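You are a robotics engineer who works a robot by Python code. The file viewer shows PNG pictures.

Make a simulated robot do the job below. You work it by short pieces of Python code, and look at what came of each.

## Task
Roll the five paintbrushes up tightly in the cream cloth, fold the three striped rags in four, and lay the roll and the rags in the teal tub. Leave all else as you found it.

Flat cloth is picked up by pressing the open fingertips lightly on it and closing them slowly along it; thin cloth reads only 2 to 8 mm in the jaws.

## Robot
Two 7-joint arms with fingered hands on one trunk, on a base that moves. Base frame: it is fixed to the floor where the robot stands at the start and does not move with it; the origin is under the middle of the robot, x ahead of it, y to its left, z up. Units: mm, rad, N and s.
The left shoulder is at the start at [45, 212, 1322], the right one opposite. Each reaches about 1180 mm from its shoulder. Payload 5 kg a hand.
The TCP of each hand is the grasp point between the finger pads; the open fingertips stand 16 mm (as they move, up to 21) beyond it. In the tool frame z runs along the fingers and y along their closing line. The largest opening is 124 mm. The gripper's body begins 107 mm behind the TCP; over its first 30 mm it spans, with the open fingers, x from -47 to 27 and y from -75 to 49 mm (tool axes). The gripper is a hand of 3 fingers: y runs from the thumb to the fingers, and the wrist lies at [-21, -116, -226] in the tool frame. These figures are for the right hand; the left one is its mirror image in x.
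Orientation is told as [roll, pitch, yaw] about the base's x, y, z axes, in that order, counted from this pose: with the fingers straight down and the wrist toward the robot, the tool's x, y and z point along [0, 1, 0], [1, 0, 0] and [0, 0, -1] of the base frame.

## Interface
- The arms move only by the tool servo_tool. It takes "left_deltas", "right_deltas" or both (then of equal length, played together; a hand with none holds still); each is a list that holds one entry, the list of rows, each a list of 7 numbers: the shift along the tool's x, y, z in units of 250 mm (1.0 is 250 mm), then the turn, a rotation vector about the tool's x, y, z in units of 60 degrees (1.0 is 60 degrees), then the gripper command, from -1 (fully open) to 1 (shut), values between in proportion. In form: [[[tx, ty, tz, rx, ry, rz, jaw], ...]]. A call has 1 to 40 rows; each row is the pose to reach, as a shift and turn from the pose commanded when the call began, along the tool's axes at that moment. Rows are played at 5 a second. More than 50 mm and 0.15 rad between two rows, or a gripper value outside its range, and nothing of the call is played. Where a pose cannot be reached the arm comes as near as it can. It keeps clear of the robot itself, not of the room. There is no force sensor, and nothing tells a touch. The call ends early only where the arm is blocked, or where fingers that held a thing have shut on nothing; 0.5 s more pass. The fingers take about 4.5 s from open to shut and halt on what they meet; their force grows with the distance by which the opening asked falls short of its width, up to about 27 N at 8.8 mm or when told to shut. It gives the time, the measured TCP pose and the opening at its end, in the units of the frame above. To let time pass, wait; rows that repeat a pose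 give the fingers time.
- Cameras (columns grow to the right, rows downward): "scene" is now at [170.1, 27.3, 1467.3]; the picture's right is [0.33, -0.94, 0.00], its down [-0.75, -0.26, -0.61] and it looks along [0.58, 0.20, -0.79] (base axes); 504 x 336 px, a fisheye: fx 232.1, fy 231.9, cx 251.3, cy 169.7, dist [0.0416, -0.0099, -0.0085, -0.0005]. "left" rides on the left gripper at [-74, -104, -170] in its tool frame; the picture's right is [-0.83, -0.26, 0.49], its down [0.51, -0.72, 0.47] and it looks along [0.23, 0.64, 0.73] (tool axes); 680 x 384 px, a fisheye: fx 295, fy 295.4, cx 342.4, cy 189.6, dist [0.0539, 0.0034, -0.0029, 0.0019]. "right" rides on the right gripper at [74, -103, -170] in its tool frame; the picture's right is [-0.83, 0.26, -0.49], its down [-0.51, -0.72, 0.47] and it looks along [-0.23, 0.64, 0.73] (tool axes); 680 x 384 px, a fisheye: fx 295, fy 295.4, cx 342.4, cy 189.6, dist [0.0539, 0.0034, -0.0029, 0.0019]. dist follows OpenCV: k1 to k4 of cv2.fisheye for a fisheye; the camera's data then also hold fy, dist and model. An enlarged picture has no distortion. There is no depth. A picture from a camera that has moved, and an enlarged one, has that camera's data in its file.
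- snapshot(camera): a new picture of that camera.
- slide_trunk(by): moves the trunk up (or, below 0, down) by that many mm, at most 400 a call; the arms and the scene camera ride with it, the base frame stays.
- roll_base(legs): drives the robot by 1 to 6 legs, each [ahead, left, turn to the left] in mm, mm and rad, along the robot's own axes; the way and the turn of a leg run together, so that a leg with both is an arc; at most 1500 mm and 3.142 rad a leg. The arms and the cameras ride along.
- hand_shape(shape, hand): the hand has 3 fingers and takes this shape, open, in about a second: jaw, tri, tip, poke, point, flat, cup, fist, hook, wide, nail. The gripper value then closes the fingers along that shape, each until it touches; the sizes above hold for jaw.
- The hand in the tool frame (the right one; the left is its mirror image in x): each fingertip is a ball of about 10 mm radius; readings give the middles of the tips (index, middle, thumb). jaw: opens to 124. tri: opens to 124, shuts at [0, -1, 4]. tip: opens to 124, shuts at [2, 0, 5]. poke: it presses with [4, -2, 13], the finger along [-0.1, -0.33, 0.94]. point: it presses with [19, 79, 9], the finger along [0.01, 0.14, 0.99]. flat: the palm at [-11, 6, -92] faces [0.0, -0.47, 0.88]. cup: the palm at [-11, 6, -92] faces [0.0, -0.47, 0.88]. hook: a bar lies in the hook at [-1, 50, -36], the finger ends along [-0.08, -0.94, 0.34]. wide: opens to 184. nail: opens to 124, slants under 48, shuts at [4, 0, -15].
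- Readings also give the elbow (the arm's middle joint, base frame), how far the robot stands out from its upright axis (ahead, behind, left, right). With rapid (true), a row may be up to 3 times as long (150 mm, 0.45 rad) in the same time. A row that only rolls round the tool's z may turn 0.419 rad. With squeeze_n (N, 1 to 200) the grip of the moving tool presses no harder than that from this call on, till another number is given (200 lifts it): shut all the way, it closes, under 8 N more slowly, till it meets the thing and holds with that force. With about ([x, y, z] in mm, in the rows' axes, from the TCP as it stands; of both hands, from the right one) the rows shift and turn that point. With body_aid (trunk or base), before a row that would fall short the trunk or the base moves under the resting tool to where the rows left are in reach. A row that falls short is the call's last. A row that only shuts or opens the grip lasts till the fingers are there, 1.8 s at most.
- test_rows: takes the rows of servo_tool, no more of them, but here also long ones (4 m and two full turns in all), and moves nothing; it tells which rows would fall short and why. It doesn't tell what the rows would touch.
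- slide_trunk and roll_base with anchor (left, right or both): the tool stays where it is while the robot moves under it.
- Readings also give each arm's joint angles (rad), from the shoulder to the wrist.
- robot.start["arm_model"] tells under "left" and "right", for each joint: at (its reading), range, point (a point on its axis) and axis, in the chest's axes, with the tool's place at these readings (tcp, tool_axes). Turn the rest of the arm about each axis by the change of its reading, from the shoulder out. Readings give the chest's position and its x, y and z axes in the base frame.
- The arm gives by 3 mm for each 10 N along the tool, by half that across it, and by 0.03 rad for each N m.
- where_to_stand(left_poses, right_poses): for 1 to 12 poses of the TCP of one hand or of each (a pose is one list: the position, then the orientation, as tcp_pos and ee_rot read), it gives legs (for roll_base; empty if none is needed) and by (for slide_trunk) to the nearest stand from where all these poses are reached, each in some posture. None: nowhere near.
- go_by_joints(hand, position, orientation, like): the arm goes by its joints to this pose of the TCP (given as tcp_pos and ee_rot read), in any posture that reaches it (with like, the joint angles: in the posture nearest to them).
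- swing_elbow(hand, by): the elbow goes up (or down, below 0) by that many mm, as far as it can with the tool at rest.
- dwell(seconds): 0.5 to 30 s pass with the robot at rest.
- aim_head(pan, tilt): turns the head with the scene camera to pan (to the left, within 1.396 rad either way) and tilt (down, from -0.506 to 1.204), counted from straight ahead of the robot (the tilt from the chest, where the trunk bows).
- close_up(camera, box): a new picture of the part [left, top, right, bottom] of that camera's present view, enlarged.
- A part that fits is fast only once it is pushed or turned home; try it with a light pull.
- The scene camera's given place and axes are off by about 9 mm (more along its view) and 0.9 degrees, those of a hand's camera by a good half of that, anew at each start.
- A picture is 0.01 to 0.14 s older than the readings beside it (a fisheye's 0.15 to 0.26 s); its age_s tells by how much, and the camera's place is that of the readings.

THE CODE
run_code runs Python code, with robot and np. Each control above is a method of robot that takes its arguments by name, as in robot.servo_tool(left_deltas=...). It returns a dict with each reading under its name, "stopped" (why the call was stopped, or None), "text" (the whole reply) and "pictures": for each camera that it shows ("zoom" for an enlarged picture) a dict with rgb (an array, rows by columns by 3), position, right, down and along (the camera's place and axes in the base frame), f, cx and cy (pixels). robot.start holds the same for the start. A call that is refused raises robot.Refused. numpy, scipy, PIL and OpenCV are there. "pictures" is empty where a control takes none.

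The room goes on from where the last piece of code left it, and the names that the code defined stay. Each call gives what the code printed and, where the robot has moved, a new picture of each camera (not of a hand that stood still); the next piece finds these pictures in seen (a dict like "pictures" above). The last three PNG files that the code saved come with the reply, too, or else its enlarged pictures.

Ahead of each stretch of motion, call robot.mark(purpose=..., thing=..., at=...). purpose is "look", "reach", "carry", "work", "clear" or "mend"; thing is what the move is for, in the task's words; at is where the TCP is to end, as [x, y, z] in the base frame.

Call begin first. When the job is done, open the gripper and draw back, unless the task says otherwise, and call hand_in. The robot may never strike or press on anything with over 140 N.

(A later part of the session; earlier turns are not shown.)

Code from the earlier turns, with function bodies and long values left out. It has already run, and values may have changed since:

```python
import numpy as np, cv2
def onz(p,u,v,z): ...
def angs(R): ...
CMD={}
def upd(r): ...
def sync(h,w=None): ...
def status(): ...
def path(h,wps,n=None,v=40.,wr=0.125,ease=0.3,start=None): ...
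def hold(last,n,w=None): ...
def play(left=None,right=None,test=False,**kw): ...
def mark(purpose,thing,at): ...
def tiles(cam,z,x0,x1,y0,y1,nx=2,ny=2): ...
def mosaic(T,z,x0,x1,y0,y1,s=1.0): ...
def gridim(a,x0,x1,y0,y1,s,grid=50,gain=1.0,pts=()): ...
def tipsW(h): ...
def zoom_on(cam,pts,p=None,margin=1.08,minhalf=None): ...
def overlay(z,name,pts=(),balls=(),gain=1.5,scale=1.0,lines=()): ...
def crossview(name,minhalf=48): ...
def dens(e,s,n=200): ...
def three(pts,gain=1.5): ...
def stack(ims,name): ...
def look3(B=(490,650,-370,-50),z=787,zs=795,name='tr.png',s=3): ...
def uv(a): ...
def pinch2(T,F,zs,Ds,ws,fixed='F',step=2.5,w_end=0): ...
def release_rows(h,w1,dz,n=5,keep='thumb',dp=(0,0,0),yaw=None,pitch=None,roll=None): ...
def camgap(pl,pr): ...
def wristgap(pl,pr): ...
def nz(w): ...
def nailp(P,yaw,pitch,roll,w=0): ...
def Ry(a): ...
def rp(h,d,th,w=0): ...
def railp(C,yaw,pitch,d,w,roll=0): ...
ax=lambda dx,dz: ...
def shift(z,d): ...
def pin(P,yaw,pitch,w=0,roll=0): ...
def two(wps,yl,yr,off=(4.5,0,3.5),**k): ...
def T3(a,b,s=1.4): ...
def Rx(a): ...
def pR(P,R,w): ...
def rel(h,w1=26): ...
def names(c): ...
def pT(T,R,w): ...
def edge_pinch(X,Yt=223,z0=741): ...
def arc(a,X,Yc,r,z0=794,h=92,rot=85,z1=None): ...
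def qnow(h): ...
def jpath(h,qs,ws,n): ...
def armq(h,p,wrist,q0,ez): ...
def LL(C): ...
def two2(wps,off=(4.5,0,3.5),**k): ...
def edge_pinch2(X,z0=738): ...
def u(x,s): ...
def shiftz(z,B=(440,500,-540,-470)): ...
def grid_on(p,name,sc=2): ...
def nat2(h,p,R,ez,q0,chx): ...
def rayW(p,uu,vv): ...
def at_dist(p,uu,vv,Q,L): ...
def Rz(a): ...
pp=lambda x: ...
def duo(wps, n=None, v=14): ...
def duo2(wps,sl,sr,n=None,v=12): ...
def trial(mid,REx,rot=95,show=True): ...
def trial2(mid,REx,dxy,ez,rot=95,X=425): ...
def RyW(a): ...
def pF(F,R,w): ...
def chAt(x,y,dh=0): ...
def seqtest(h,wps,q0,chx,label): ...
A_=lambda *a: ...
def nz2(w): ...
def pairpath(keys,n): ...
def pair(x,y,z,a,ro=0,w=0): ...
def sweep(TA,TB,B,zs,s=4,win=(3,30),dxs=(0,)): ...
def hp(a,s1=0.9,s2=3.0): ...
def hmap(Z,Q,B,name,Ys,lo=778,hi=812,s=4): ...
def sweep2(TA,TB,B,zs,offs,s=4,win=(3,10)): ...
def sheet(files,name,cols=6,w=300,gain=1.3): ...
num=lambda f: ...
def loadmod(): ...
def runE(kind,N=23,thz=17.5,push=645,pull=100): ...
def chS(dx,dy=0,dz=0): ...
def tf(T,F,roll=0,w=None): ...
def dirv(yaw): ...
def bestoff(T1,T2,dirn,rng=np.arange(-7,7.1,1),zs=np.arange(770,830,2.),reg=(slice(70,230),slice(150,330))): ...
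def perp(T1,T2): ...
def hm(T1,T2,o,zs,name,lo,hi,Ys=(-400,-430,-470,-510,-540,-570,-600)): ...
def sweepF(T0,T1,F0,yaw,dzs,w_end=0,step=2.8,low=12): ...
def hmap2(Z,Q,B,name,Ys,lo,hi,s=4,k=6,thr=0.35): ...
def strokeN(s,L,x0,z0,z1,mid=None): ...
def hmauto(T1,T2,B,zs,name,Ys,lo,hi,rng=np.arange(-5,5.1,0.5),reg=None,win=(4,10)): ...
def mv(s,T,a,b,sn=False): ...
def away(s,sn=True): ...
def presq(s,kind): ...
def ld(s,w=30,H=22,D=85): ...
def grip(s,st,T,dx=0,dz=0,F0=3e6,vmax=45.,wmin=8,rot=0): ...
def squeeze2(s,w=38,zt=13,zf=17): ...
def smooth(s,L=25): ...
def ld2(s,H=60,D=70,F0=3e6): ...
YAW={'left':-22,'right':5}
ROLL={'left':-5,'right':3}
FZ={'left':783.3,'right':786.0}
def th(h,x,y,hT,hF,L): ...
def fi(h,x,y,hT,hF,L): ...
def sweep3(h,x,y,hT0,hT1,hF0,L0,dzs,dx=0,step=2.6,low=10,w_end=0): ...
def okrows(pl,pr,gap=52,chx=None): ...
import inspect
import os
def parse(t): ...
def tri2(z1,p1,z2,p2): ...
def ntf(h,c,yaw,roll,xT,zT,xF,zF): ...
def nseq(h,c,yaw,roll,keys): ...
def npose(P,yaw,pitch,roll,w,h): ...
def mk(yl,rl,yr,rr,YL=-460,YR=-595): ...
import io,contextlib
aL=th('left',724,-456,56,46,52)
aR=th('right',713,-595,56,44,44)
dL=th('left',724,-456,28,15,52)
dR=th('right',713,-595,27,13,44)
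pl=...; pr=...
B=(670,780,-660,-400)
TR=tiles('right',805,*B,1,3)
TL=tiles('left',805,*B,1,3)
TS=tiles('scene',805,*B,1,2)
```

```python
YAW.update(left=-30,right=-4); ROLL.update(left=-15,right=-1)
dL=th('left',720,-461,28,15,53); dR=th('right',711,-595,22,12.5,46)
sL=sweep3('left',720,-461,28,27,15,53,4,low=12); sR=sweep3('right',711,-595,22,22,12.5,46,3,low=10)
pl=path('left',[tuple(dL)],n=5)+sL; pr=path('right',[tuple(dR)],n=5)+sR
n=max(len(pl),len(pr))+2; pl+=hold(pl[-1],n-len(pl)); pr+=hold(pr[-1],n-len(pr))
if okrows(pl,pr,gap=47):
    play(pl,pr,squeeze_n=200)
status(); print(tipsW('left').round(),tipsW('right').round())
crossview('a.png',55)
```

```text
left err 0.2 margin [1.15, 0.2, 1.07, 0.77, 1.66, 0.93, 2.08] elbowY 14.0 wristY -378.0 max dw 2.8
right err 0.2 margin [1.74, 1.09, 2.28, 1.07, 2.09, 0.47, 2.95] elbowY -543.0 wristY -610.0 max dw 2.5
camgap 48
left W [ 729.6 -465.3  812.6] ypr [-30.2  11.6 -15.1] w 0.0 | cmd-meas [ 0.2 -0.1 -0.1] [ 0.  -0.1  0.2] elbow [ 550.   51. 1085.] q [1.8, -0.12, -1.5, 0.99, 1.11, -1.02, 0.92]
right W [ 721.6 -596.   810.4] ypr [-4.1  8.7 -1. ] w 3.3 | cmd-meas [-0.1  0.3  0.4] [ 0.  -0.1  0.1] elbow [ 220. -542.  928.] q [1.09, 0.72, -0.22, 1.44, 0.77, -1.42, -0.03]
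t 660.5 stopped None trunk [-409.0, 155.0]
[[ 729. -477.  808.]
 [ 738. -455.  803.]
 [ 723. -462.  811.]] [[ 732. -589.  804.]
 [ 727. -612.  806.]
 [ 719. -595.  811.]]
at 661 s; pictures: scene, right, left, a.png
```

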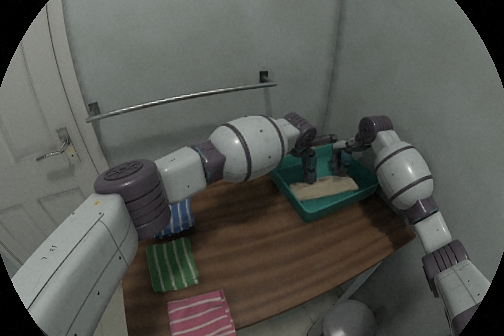

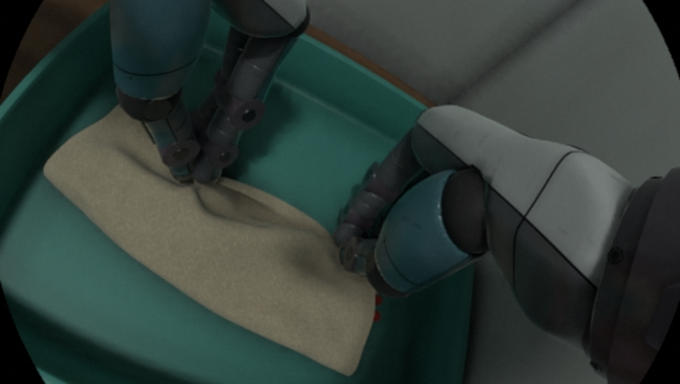

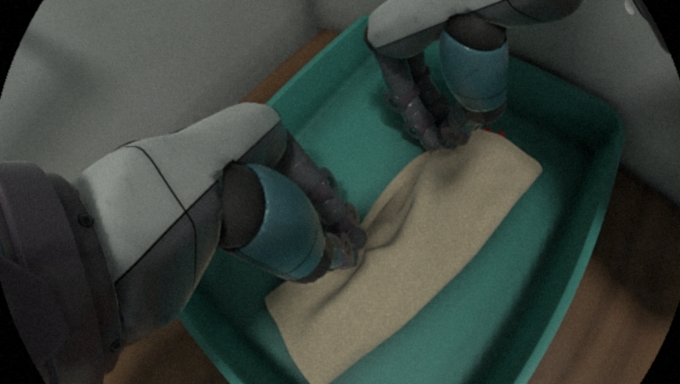

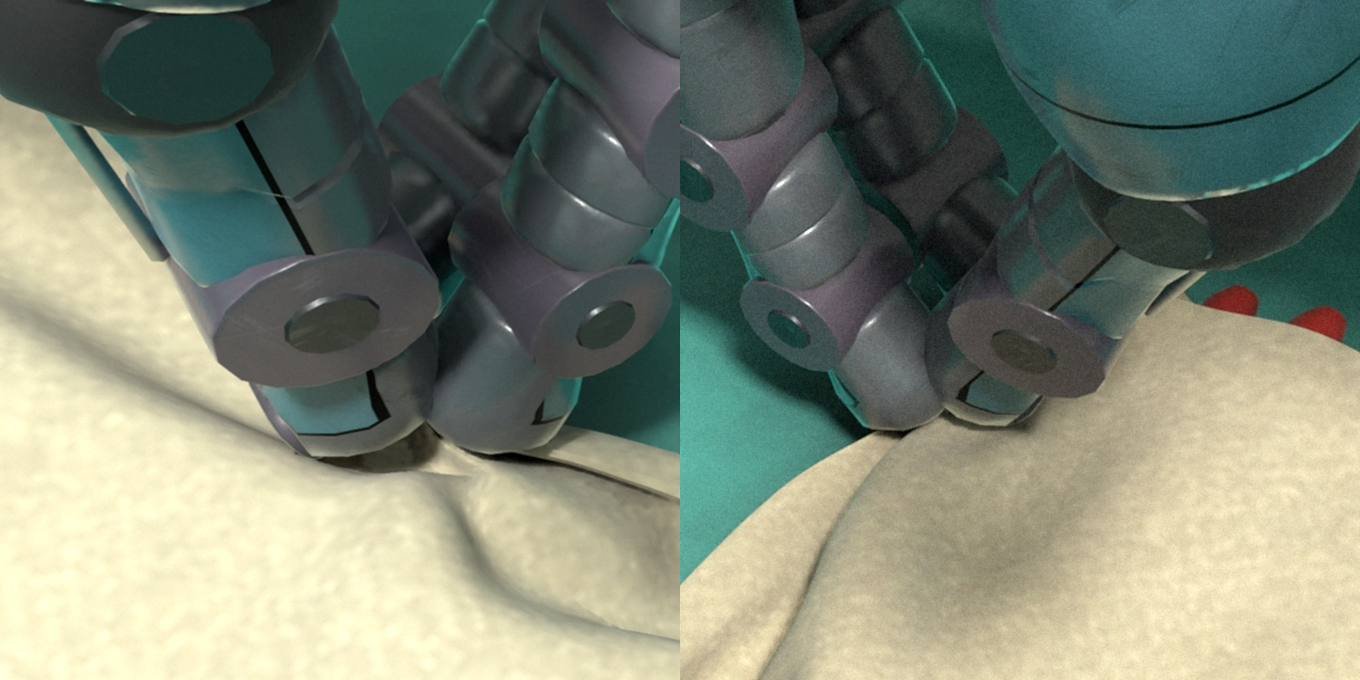

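```python
zl,zr,zs=three([(660,-400,786),(770,-420,786),(650,-630,786),(770,-650,786),(730,-550,830)])
```

```text
at 664 s; pictures: a.png, b.png, c.png
```

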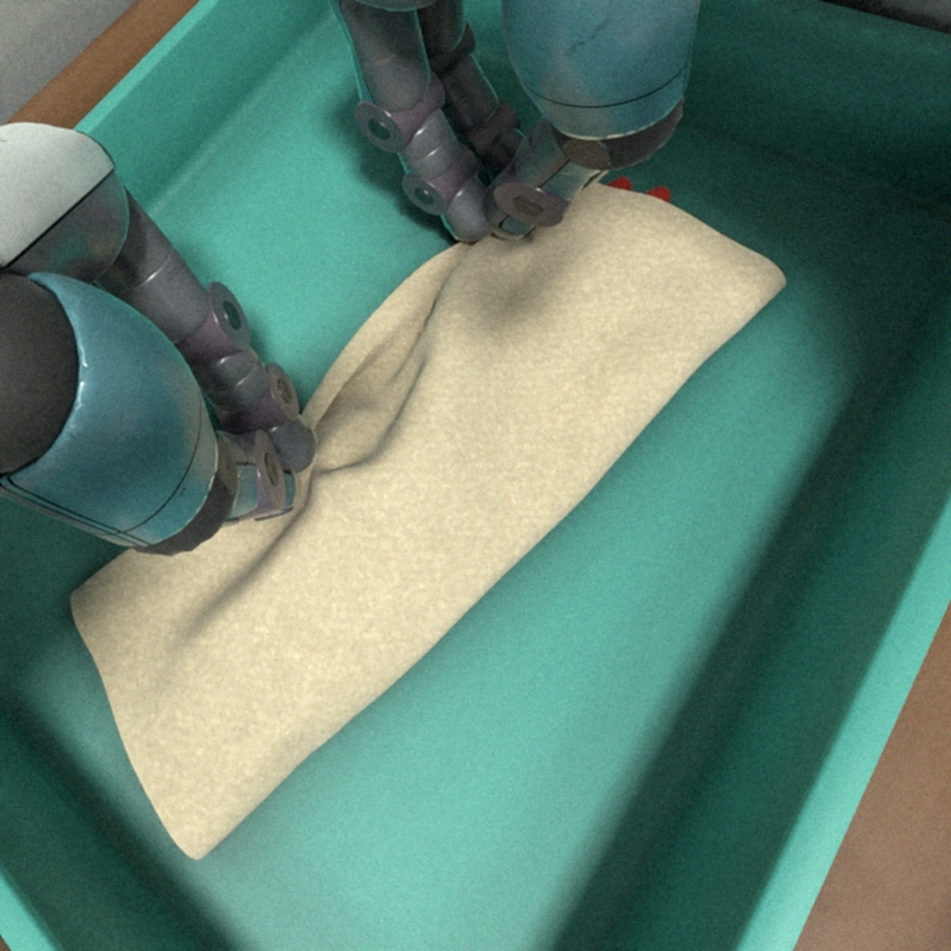

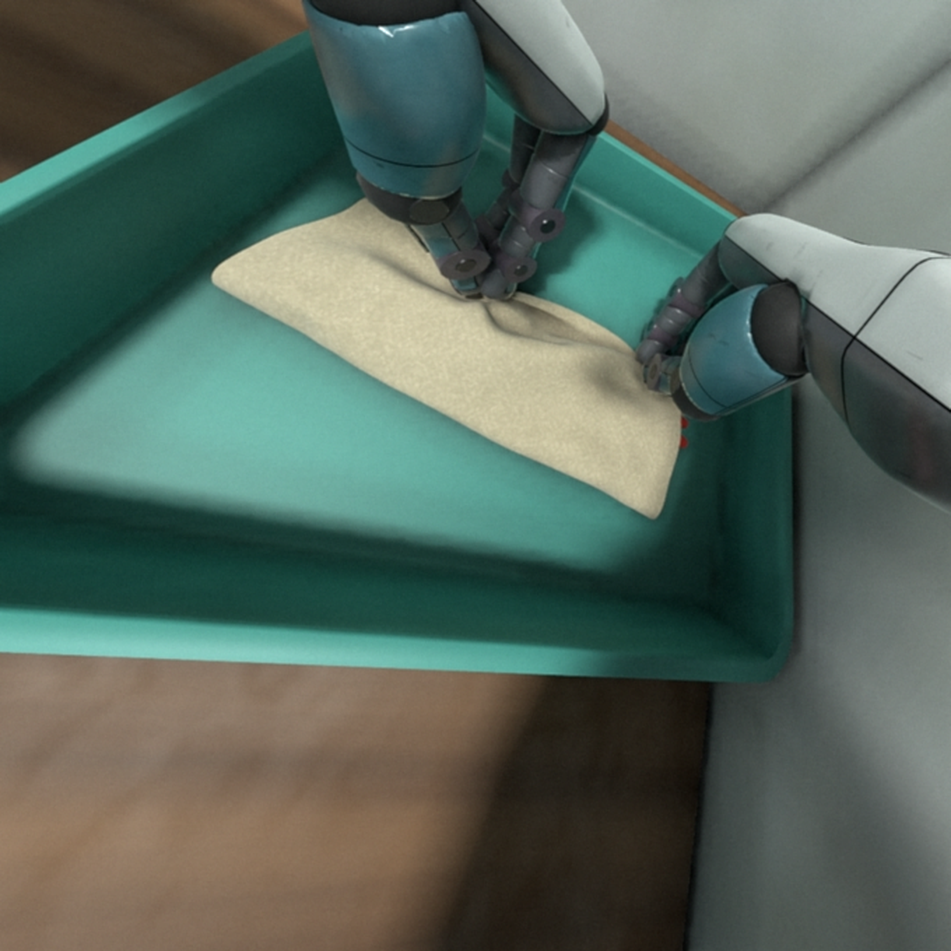

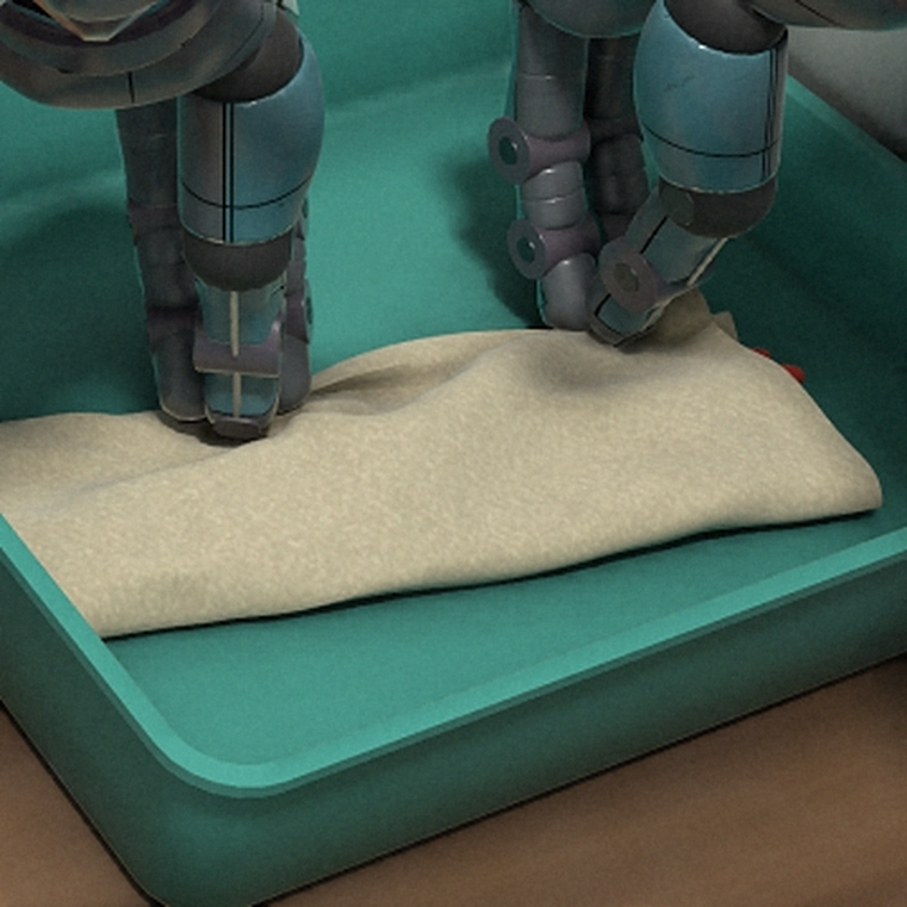

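```python
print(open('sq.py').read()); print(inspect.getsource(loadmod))
import importlib
for m in ['mujoco','numba','torch','jax','cffi']:
    print(m, importlib.util.find_spec(m) is not None)
import shutil; print(shutil.which('gcc'),shutil.which('cc'),os.cpu_count())
```

```text
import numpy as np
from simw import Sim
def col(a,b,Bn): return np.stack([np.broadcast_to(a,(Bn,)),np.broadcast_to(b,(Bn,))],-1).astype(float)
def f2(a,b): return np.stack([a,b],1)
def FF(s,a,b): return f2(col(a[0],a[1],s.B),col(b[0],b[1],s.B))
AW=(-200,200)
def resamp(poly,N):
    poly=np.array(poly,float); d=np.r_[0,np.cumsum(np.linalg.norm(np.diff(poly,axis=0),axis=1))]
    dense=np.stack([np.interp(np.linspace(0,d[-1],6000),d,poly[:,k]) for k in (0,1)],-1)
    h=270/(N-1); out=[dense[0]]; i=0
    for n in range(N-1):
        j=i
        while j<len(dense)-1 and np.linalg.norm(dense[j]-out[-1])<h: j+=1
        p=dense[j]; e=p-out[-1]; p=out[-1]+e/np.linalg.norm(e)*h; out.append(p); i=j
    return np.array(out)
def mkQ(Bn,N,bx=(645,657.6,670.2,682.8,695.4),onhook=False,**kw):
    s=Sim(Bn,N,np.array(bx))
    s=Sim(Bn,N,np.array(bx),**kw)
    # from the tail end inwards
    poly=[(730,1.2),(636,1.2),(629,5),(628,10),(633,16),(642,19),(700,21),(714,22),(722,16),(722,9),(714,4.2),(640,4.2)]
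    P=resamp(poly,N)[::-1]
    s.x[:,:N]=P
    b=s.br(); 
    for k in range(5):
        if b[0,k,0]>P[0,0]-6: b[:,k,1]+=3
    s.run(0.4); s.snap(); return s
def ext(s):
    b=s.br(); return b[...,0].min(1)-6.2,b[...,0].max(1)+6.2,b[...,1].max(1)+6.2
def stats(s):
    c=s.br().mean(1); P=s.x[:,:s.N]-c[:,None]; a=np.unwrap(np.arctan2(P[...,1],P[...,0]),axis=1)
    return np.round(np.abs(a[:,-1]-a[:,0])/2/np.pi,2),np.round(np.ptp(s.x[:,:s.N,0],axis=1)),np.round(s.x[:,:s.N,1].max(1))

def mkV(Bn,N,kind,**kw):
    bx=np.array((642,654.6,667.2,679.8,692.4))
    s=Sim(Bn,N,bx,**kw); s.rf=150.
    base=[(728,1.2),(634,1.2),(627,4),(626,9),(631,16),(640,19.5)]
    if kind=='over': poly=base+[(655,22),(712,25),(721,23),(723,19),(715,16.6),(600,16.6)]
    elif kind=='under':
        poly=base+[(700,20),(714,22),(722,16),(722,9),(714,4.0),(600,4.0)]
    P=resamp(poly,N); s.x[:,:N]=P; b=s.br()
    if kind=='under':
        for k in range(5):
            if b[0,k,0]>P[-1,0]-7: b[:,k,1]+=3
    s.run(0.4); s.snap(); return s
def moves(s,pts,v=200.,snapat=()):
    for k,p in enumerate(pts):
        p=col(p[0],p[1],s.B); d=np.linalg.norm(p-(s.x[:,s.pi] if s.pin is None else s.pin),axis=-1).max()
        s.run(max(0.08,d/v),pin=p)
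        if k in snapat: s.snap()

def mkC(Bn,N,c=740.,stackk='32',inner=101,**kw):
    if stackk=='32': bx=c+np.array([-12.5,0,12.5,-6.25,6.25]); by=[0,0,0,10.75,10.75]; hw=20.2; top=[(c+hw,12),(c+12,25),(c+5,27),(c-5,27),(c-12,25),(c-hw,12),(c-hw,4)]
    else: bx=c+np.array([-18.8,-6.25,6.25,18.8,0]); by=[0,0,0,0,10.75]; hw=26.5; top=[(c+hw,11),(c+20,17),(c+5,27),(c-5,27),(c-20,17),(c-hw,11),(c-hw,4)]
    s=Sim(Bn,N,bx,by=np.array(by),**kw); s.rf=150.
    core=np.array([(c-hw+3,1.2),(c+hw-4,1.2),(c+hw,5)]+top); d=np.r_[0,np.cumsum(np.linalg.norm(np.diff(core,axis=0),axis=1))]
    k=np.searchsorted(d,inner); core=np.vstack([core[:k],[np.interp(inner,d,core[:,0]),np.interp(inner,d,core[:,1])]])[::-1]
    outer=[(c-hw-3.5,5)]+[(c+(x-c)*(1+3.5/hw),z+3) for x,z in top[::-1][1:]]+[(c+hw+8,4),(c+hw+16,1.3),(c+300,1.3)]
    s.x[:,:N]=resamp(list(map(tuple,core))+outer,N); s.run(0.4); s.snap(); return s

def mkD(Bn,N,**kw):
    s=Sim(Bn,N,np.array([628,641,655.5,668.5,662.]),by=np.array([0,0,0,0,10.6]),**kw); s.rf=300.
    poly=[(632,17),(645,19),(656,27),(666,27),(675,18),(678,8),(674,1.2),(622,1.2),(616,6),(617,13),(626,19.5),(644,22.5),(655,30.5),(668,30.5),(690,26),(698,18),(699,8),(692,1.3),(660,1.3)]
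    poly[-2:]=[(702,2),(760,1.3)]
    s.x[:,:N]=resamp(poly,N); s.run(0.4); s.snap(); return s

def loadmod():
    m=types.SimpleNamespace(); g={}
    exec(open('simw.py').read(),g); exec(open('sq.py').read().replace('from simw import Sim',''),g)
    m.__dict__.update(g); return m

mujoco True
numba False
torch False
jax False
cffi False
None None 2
at 664 s; pictures: none, as the robot has not moved
```

```python
print('near',[onz(zl,u(a,1.4),u(b,1.4),791).round()[:2].tolist() for a,b in [(197,858),(300,765),(400,680),(600,480),(700,368),(786,280)]])
print('near',[onz(zr,u(a,1.4),u(b,1.4),791).round()[:2].tolist() for a,b in [(213,278),(370,372),(500,445),(655,518)]])
B=(640,770,-640,-400)
TR=tiles('right',805,*B,1,3); TL=tiles('left',805,*B,1,3)
Z2,Q2=hmauto(TR,TL,B,np.arange(770,830,1.),'b.png',[-425,-440,-500,-560,-575],770,830,rng=np.arange(-4,4.1,.5))
```

```text
near [[677.0, -375.0], [670.0, -411.0], [662.0, -447.0], [649.0, -532.0], [644.0, -582.0], [638.0, -626.0]]
near [[679.0, -375.0], [664.0, -450.0], [651.0, -523.0], [640.0, -629.0]]
offset -1.5 0.73
at 666 s; pictures: b.png
```

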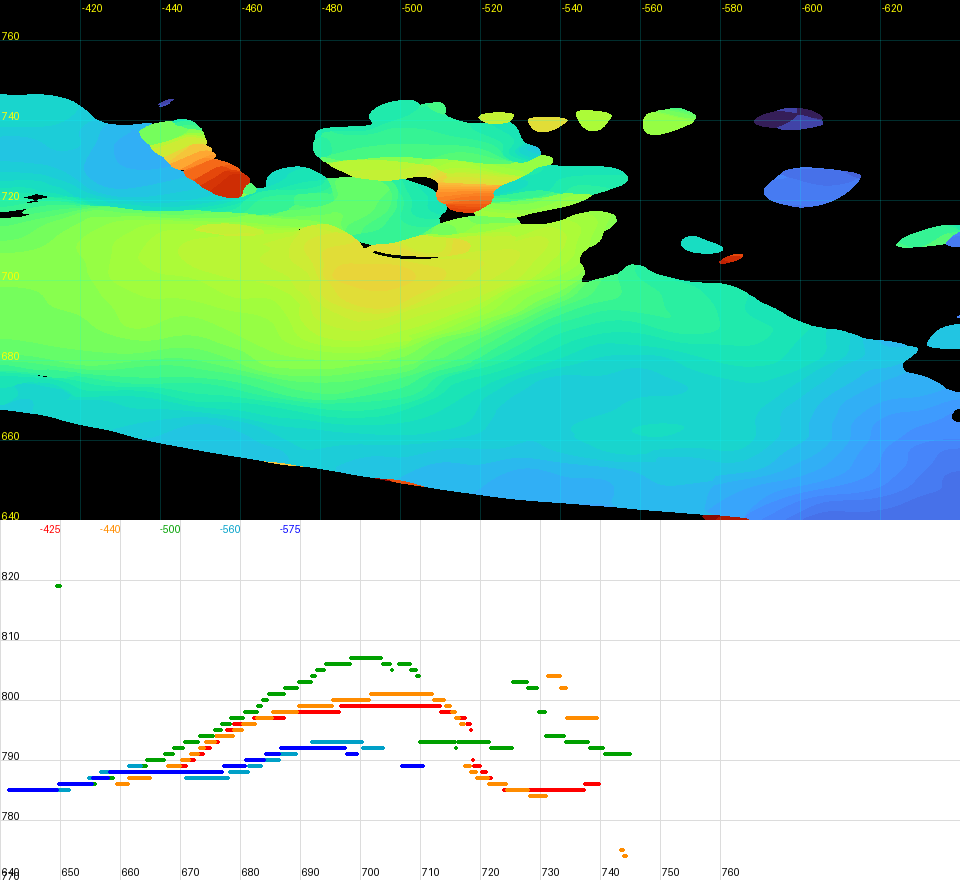

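```python
def jc(h,c,w,hh,dz=0):
    d=dirv(YAW[h]); L=w+20; M=np.array([*c,FZ[h]+hh]); return tf(M-d*L/2+[0,0,dz/2],M+d*L/2-[0,0,dz/2],ROLL[h],w=w)
YAW.update(left=-20,right=-3); ROLL.update(left=-9,right=3)
cL=(694,-444); cR=(685,-577)
def seq(h,c,w0,prof,up):
    p,R,w=CMD[h]; out=path(h,[(p+[0,0,14],R,8)],n=2,ease=0)
    out+=path(h,[tuple(jc(h,c,w0,up))],n=9,ease=0,start=out[-1])
    out+=path(h,[tuple(jc(h,c,w0,prof[0][1]))],n=5,start=out[-1])
    for w in np.linspace(w0,0,19)[1:]: out.append(jc(h,c,w,np.interp(-w,[-a for a,b in prof],[b for a,b in prof])))
    return out+hold(out[-1],2)
pl=seq('left',cL,54,[(54,15.5),(36,16.5),(20,26),(0,31)],46); pr=seq('right',cR,51,[(51,14.5),(36,15),(20,21),(0,26)],44)
if okrows(pl,pr,gap=47):
    mark('reach','cream cloth',pr[-1][0]); play(pl[:16],pr[:16],squeeze_n=200); status(); print(tipsW('left').round(),tipsW('right').round())
    crossview('a.png',70)
```

```text
left err 0.2 margin [1.12, 0.29, 0.93, 0.96, 1.75, 0.84, 1.57] elbowY 51.0 wristY -361.0 max dw 5.1
right err 0.3 margin [1.86, 1.12, 2.35, 0.87, 2.01, 0.57, 2.97] elbowY -552.0 wristY -607.0 max dw 4.8
camgap 56
left W [ 694.1 -442.9  804.2] ypr [-20.3   0.   -9.1] w 50.9 | cmd-meas [ 0.2 -0.4 -1.1] [ 0.1 -0.   0.3] elbow [ 562.   87. 1084.] q [1.81, -0.04, -1.64, 1.31, 0.72, -1.13, 1.42]
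right W [ 684.7 -577.5  810.6] ypr [-3.   0.6  2.8] w 52.0 | cmd-meas [ 0.2  0.2 -5.7] [ 0.2 -0.6 -0. ] elbow [ 152. -547.  901.] q [0.89, 0.75, -0.08, 1.62, 0.84, -1.3, -0.01]
t 670.8 stopped None trunk [-409.0, 155.0]
[[ 725. -465.  801.]
 [ 735. -442.  796.]
 [ 660. -430.  800.]] [[ 720. -570.  805.]
 [ 719. -595.  804.]
 [ 648. -575.  807.]]
at 671 s; pictures: scene, right, left, a.png
```

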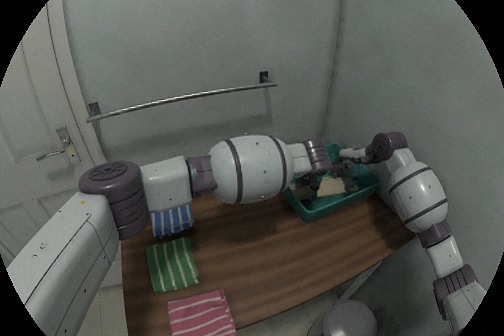

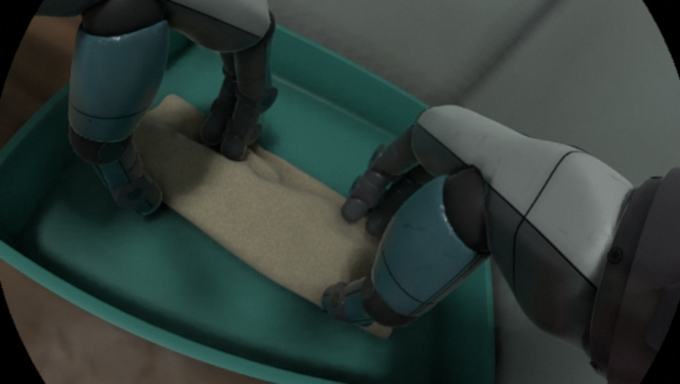

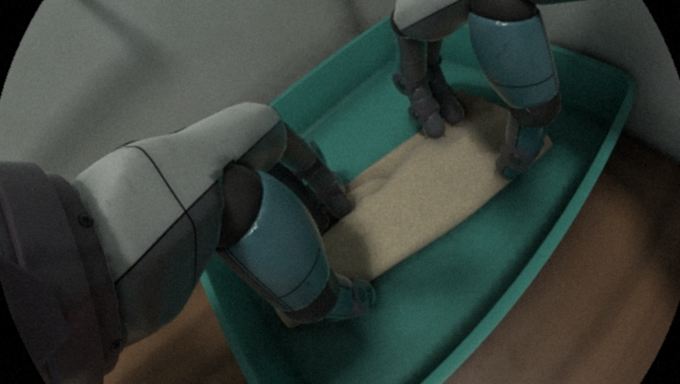

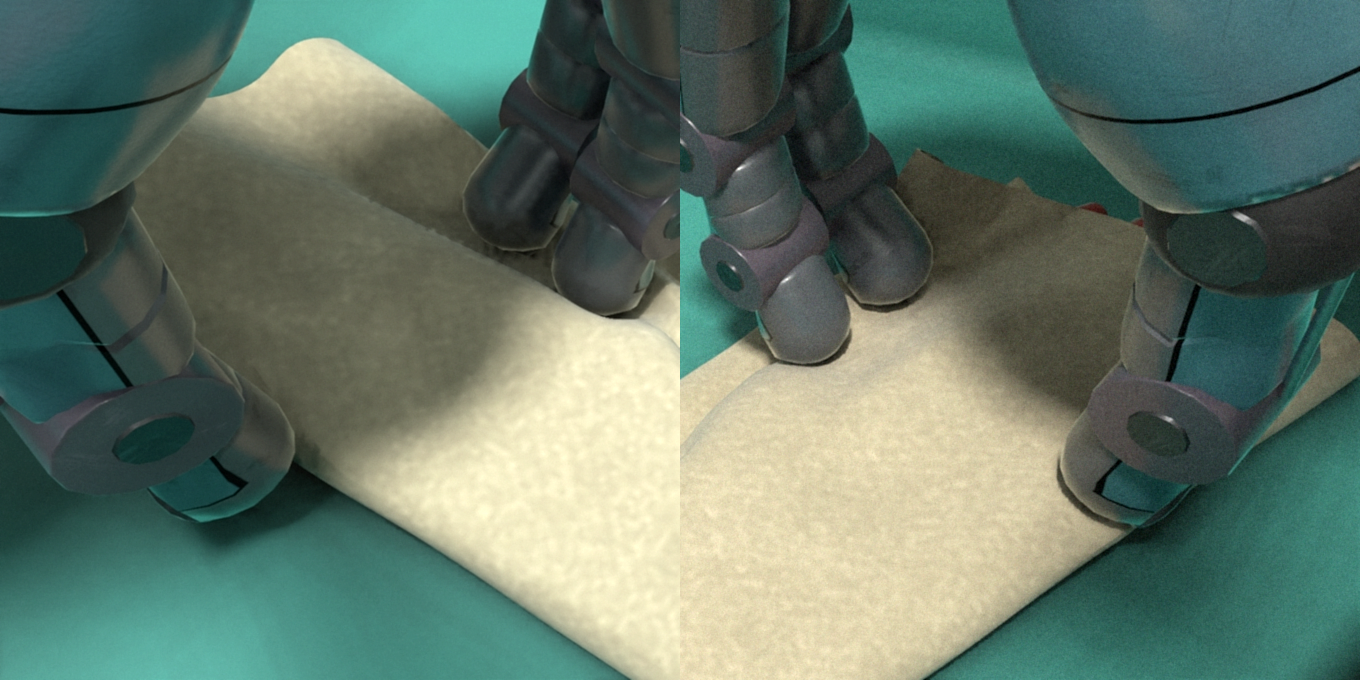

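```python
def cl(h,c,w0,prof,dz0=0):
    out=[jc(h,c,w,np.interp(-w,[-a for a,b in prof],[b for a,b in prof]),dz0*w/w0) for w in np.linspace(w0,0,19)[1:]]
    return out+hold(out[-1],3)
pl=cl('left',cL,52,[(52,16),(36,17),(20,25),(0,30)]); pr=cl('right',cR,52,[(52,17.5),(36,19),(20,21),(0,24)],3)
if okrows(pl,pr,gap=47): play(pl,pr,squeeze_n=6)
status(); print(tipsW('left').round(),tipsW('right').round())
crossview('a.png',70)
```

```text
left err 0.2 margin [1.14, 0.36, 0.93, 1.19, 2.13, 0.86, 1.58] elbowY 86.0 wristY -351.0 max dw 4.9
right err 0.2 margin [2.04, 1.15, 2.47, 0.89, 2.01, 0.68, 3.0] elbowY -547.0 wristY -605.0 max dw 2.9
camgap 56
left W [ 694.6 -442.6  818. ] ypr [-20.3   0.   -9.1] w 0.0 | cmd-meas [-0.3 -0.7 -0.4] [ 0.1 -0.   0.3] elbow [ 564.   88. 1090.] q [1.82, -0.03, -1.62, 1.33, 0.73, -1.15, 1.42]
right W [ 685.6 -577.2  814.3] ypr [-3.   0.2  3.1] w 15.6 | cmd-meas [-0.7 -0.   0.1] [-0.1 -0.2 -0. ] elbow [ 151. -548.  901.] q [0.89, 0.76, -0.07, 1.63, 0.85, -1.3, -0.0]
t 676.5 stopped None trunk [-409.0, 155.0]
[[ 692. -451.  816.]
 [ 700. -429.  812.]
 [ 686. -438.  813.]] [[ 702. -570.  810.]
 [ 702. -592.  809.]
 [ 671. -577.  812.]]
at 677 s; pictures: scene, right, left, a.png
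```

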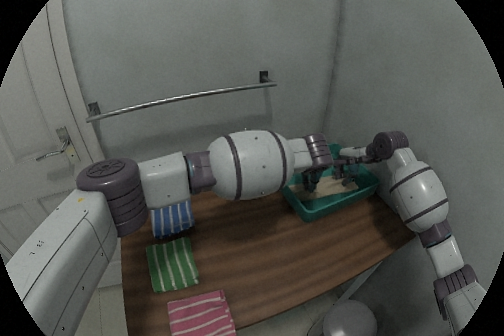

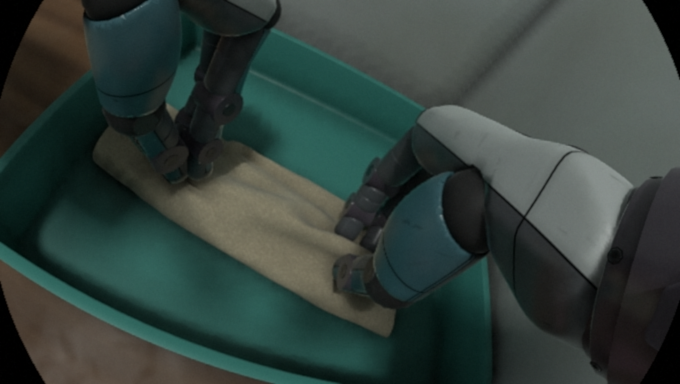

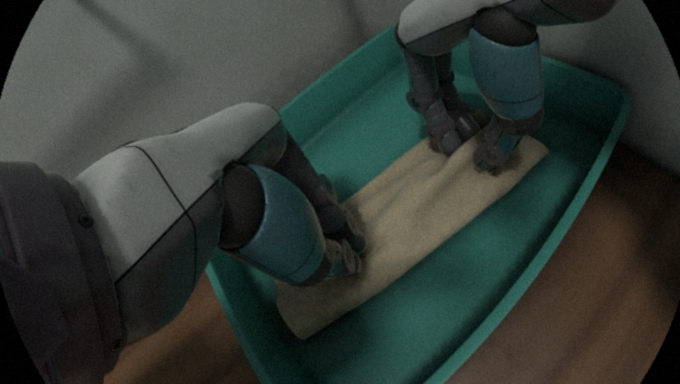

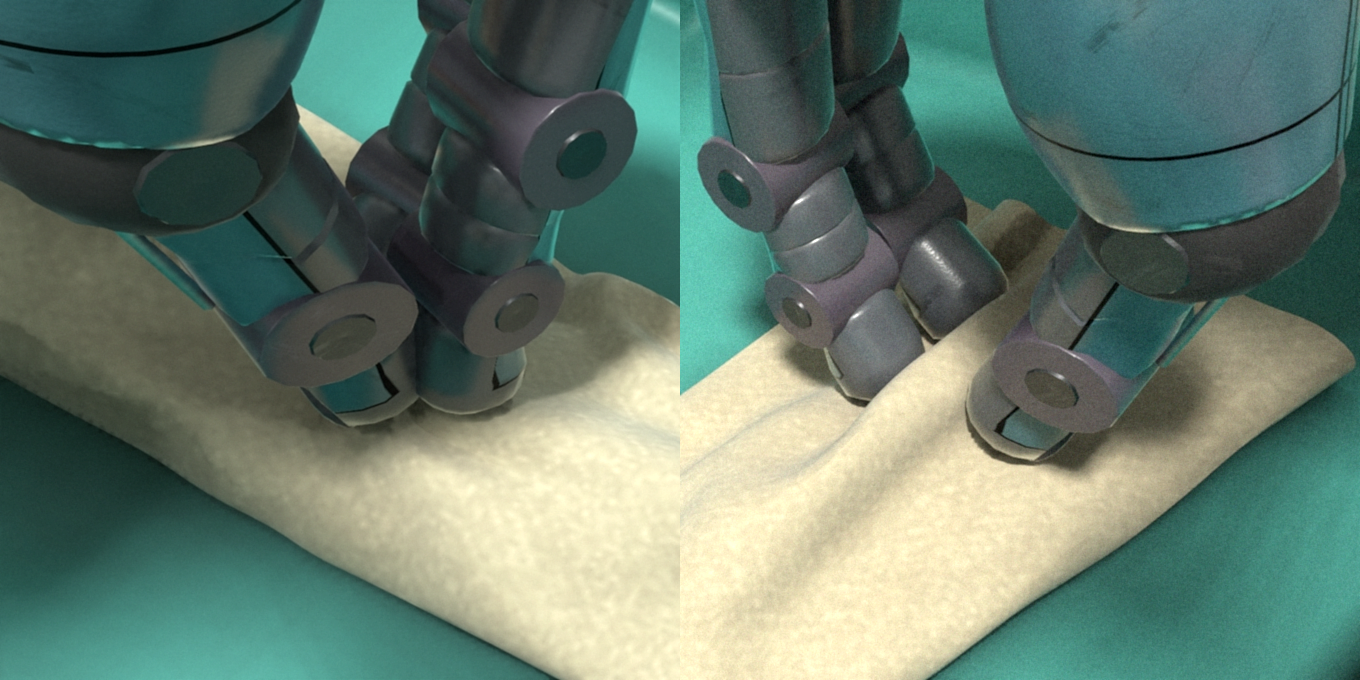

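```python
cL=(696,-445)
p,R,w=CMD['left']; pl=path('left',[(p+[0,0,8],R,8)],n=2,ease=0)
pl+=path('left',[tuple(jc('left',cL,56,40))],n=9,ease=0,start=pl[-1]); pl+=path('left',[tuple(jc('left',cL,56,16))],n=4,start=pl[-1])
pr=hold(CMD['right'],len(pl))
if okrows(pl,pr,gap=47):
    mark('mend','cream cloth',pl[-1][0]); play(pl,pr,squeeze_n=200); status(); print(tipsW('left').round(),tipsW('right').round())
    pl=cl('left',cL,56,[(56,16),(44,16.5),(30,20.5),(0,21.5)])
    play(pl,None,squeeze_n=12); status(); print(tipsW('left').round(),tipsW('right').round())
crossview('a.png',70)
```

```text
left err 0.0 margin [1.13, 0.36, 0.94, 1.18, 2.13, 0.85, 1.58] elbowY 85.0 wristY -352.0 max dw 5.3
right err 0.0 margin [2.04, 1.16, 2.5, 0.88, 2.01, 0.71, 3.0] elbowY -548.0 wristY -604.0 max dw 0.0
camgap 55
left W [ 695.5 -444.2  806.5] ypr [-20.3   0.2  -9.1] w 54.1 | cmd-meas [ 0.8 -0.1 -2.9] [ 0.  -0.2  0.3] elbow [ 561.   85. 1084.] q [1.81, -0.04, -1.63, 1.31, 0.72, -1.13, 1.41]
right W [ 684.9 -577.   814.7] ypr [-3.   0.2  3.2] w 7.9 | cmd-meas [ 0.1 -0.3 -0.3] [-0.2 -0.2 -0. ] elbow [ 151. -547.  902.] q [0.89, 0.76, -0.07, 1.62, 0.85, -1.3, -0.0]
t 684.6 stopped None trunk [-409.0, 155.0]
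[[ 727. -466.  803.]
 [ 736. -443.  798.]
 [ 658. -431.  802.]] [[ 697. -570.  811.]
 [ 699. -594.  809.]
 [ 672. -577.  812.]]
left W [ 696.2 -444.2  810.4] ypr [-20.3   0.1  -9.1] w 16.6 | cmd-meas [ 0.  -0.1 -1.3] [ 0.1 -0.1  0.3] elbow [ 562.   86. 1085.] q [1.81, -0.04, -1.62, 1.31, 0.72, -1.13, 1.41]
right W [ 685.1 -577.1  814.5] ypr [-3.1  0.2  3.2] w 7.8 | cmd-meas [-0.2 -0.1 -0.1] [-0.2 -0.2  0.1] elbow [ 151. -547.  902.] q [0.89, 0.75, -0.07, 1.62, 0.85, -1.3, -0.0]
t 689.5 stopped None trunk [-409.0, 155.0]
[[ 706. -457.  808.]
 [ 718. -436.  804.]
 [ 681. -439.  808.]] [[ 698. -571.  811.]
 [ 697. -593.  809.]
 [ 673. -576.  812.]]
at 690 s; pictures: scene, right, left, a.png
```

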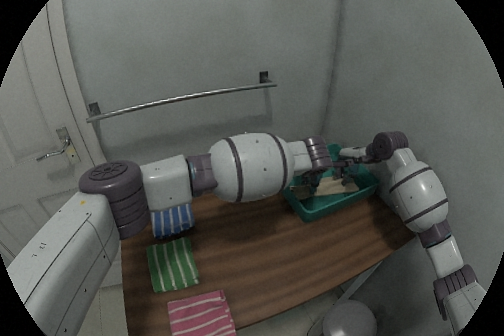

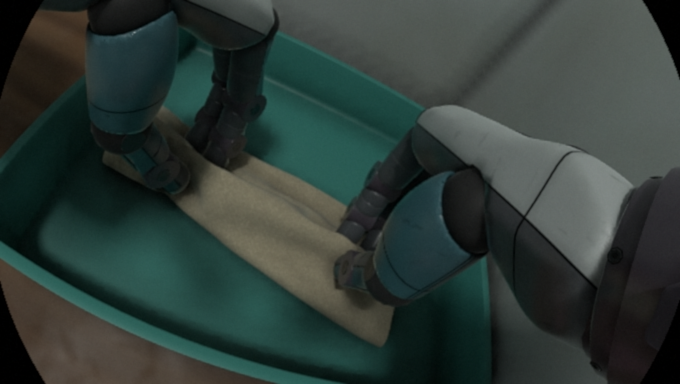

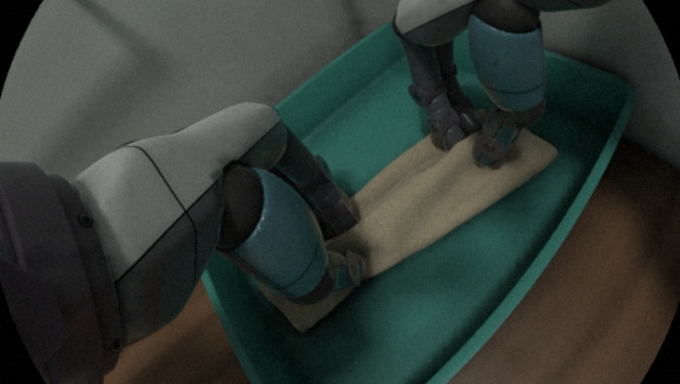

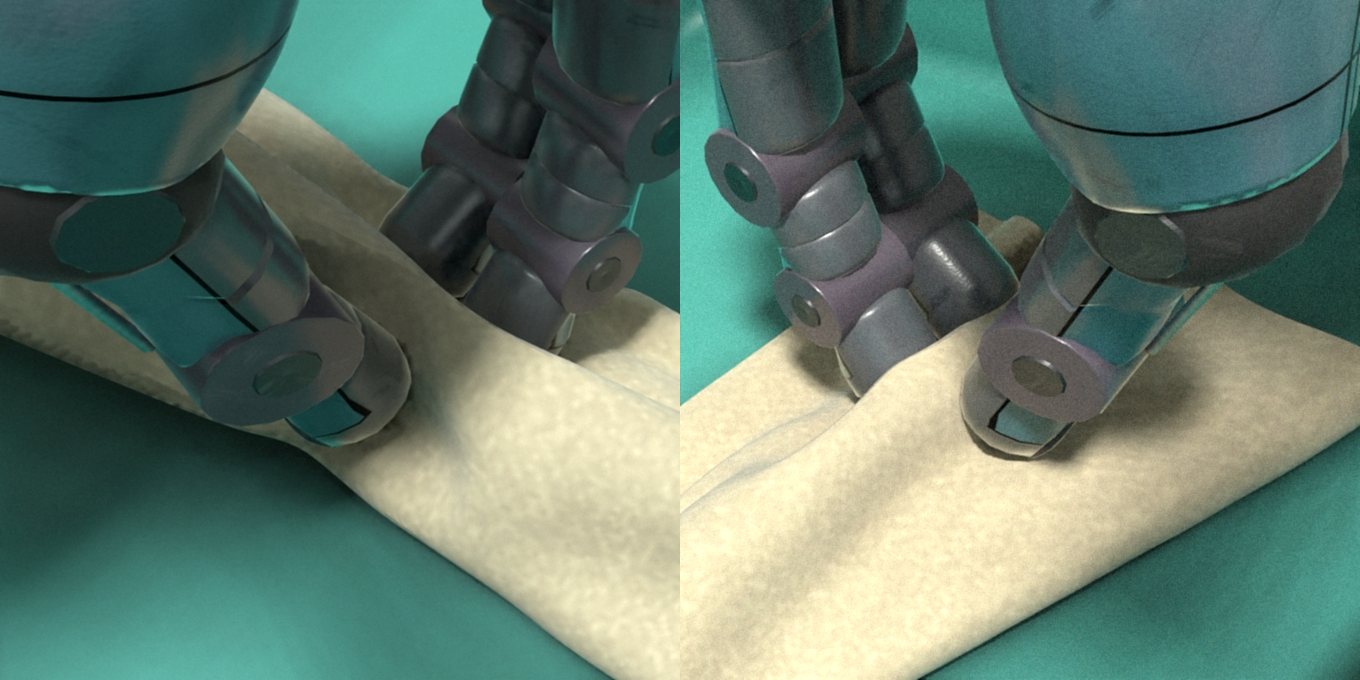

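```python
pl=hold(CMD['left'],4)+path('left',[(CMD['left'][0]+[3,0,30],CMD['left'][1],0)],n=7)
pr=hold(CMD['right'],4)+path('right',[(CMD['right'][0]+[3,0,30],CMD['right'][1],0)],n=7)
if okrows(pl,pr,gap=47):
    mark('work','cream cloth',pr[-1][0]); play(pl,pr,squeeze_n=200)
status(); print(tipsW('left').round(),tipsW('right').round())
zl,zr,zs=three([(650,-400,786),(770,-420,786),(640,-630,786),(770,-650,786),(700,-550,860)])
```

```text
left err 0.0 margin [1.13, 0.36, 0.94, 1.18, 2.11, 0.84, 1.58] elbowY 85.0 wristY -352.0 max dw 0.0
right err 0.0 margin [2.04, 1.16, 2.49, 0.87, 2.0, 0.66, 2.99] elbowY -553.0 wristY -604.0 max dw 0.0
camgap 55
left W [ 699.3 -444.   838.9] ypr [-20.3   0.   -9.1] w 4.3 | cmd-meas [-0.  -0.3  0.2] [ 0.1 -0.   0.3] elbow [ 567.   88. 1102.] q [1.84, -0.03, -1.61, 1.33, 0.75, -1.16, 1.4]
right W [ 688.6 -577.3  843.9] ypr [-3.   0.2  3.1] w 7.8 | cmd-meas [-0.6  0.1  0.5] [-0.1 -0.2 -0. ] elbow [ 161. -554.  912.] q [0.93, 0.77, -0.07, 1.64, 0.86, -1.35, 0.01]
t 692.4 stopped None trunk [-409.0, 155.0]
[[ 705. -455.  837.]
 [ 712. -432.  833.]
 [ 690. -441.  836.]] [[ 701. -571.  840.]
 [ 700. -593.  839.]
 [ 677. -576.  841.]]
at 692 s; pictures: scene, right, left, a.png, b.png, c.png
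```

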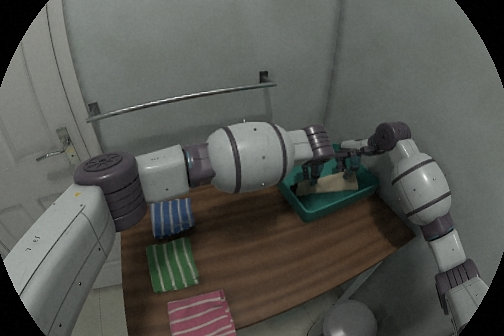

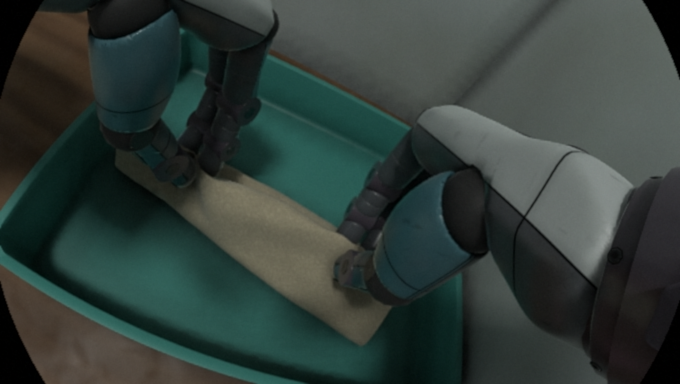

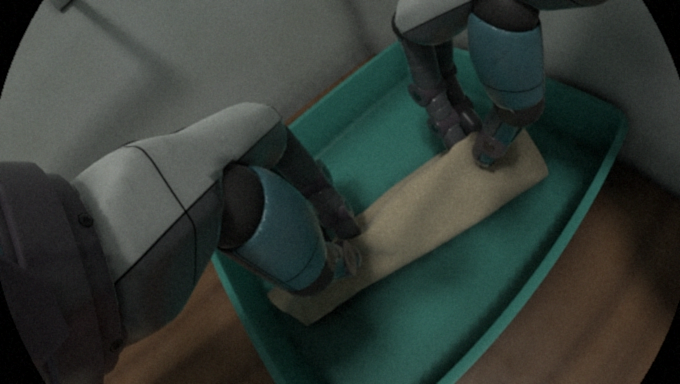

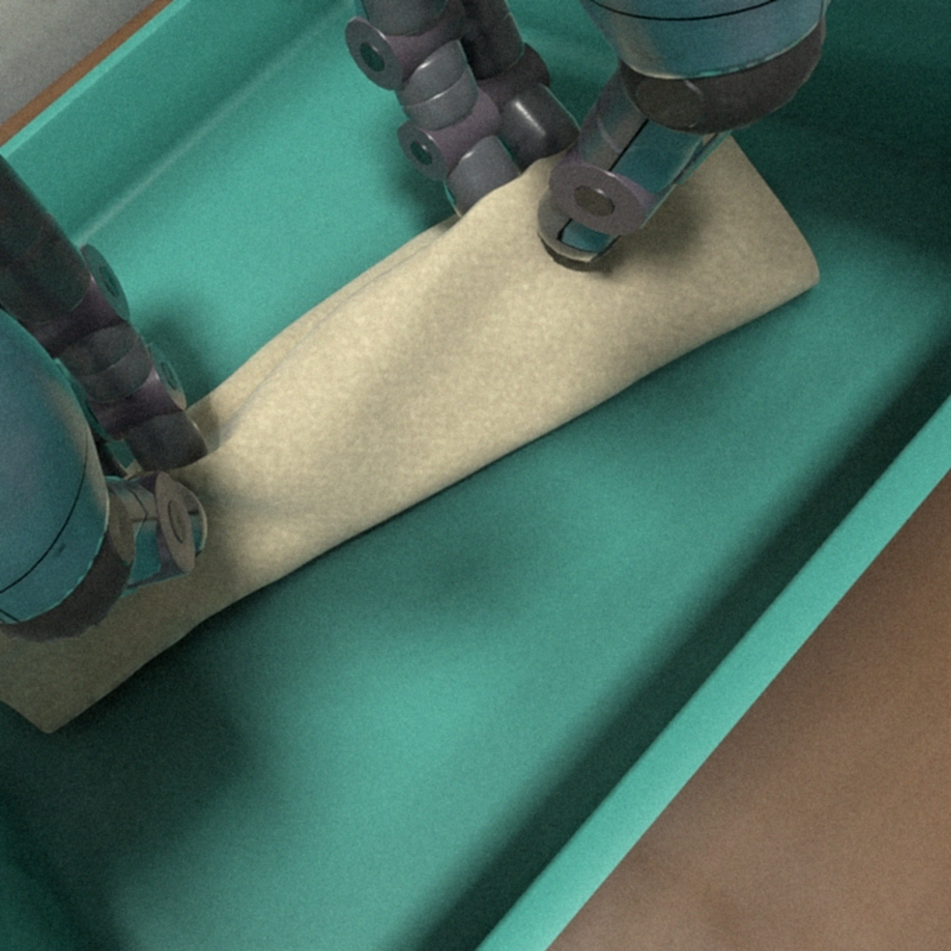

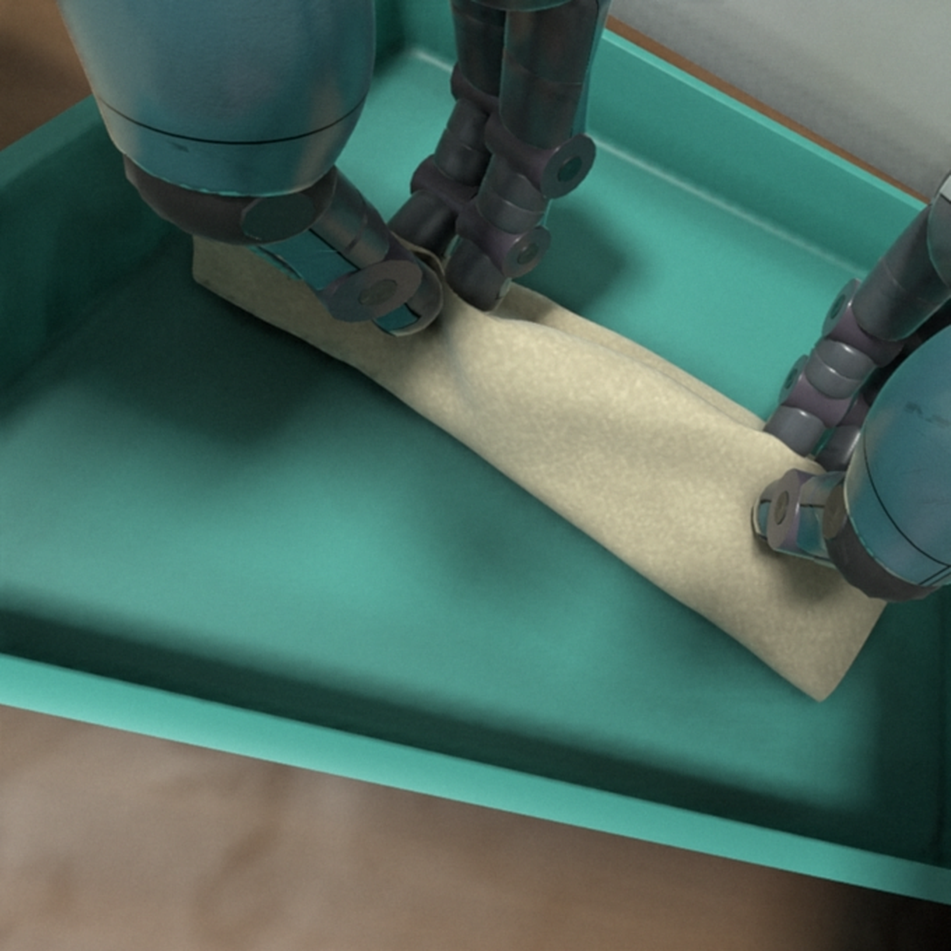

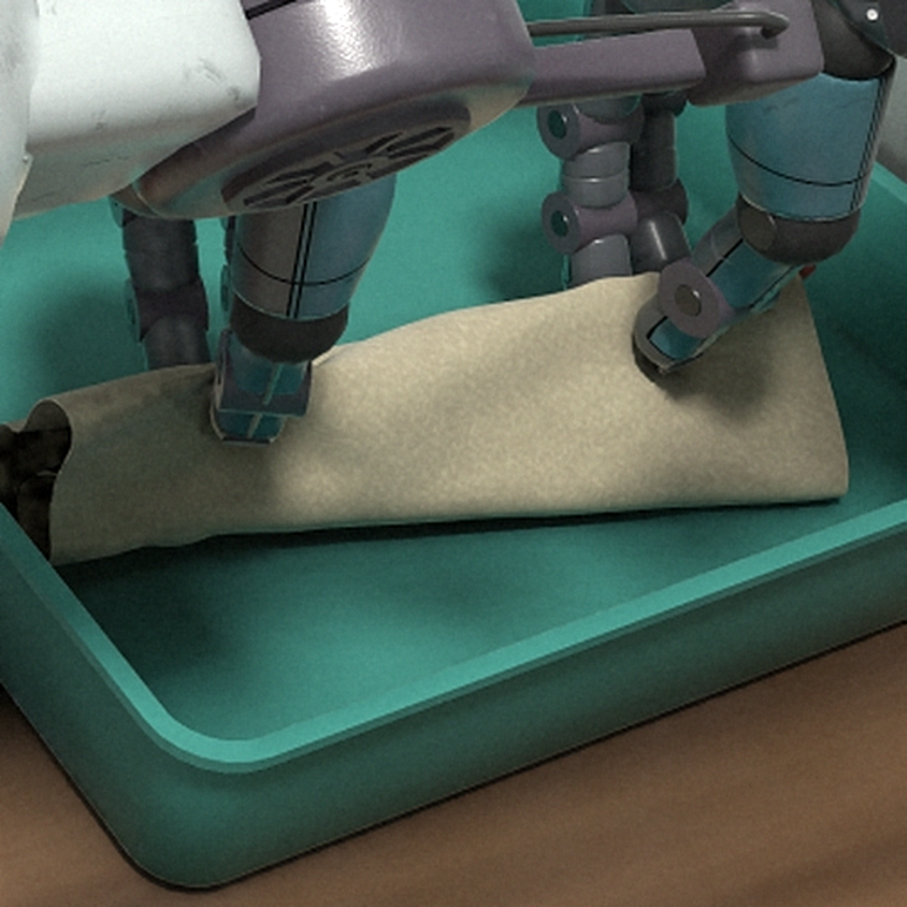

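```python
z1=zoom_on('scene',[[705,-380,810]],minhalf=42); overlay(z1,'a.png',gain=3.2,scale=1.8)
z2=zoom_on('scene',[[690,-625,820]],minhalf=42); overlay(z2,'b.png',gain=2.2,scale=1.8)
crossview('c.png',50)
```

```text
at 692 s; pictures: a.png, b.png, c.png
```

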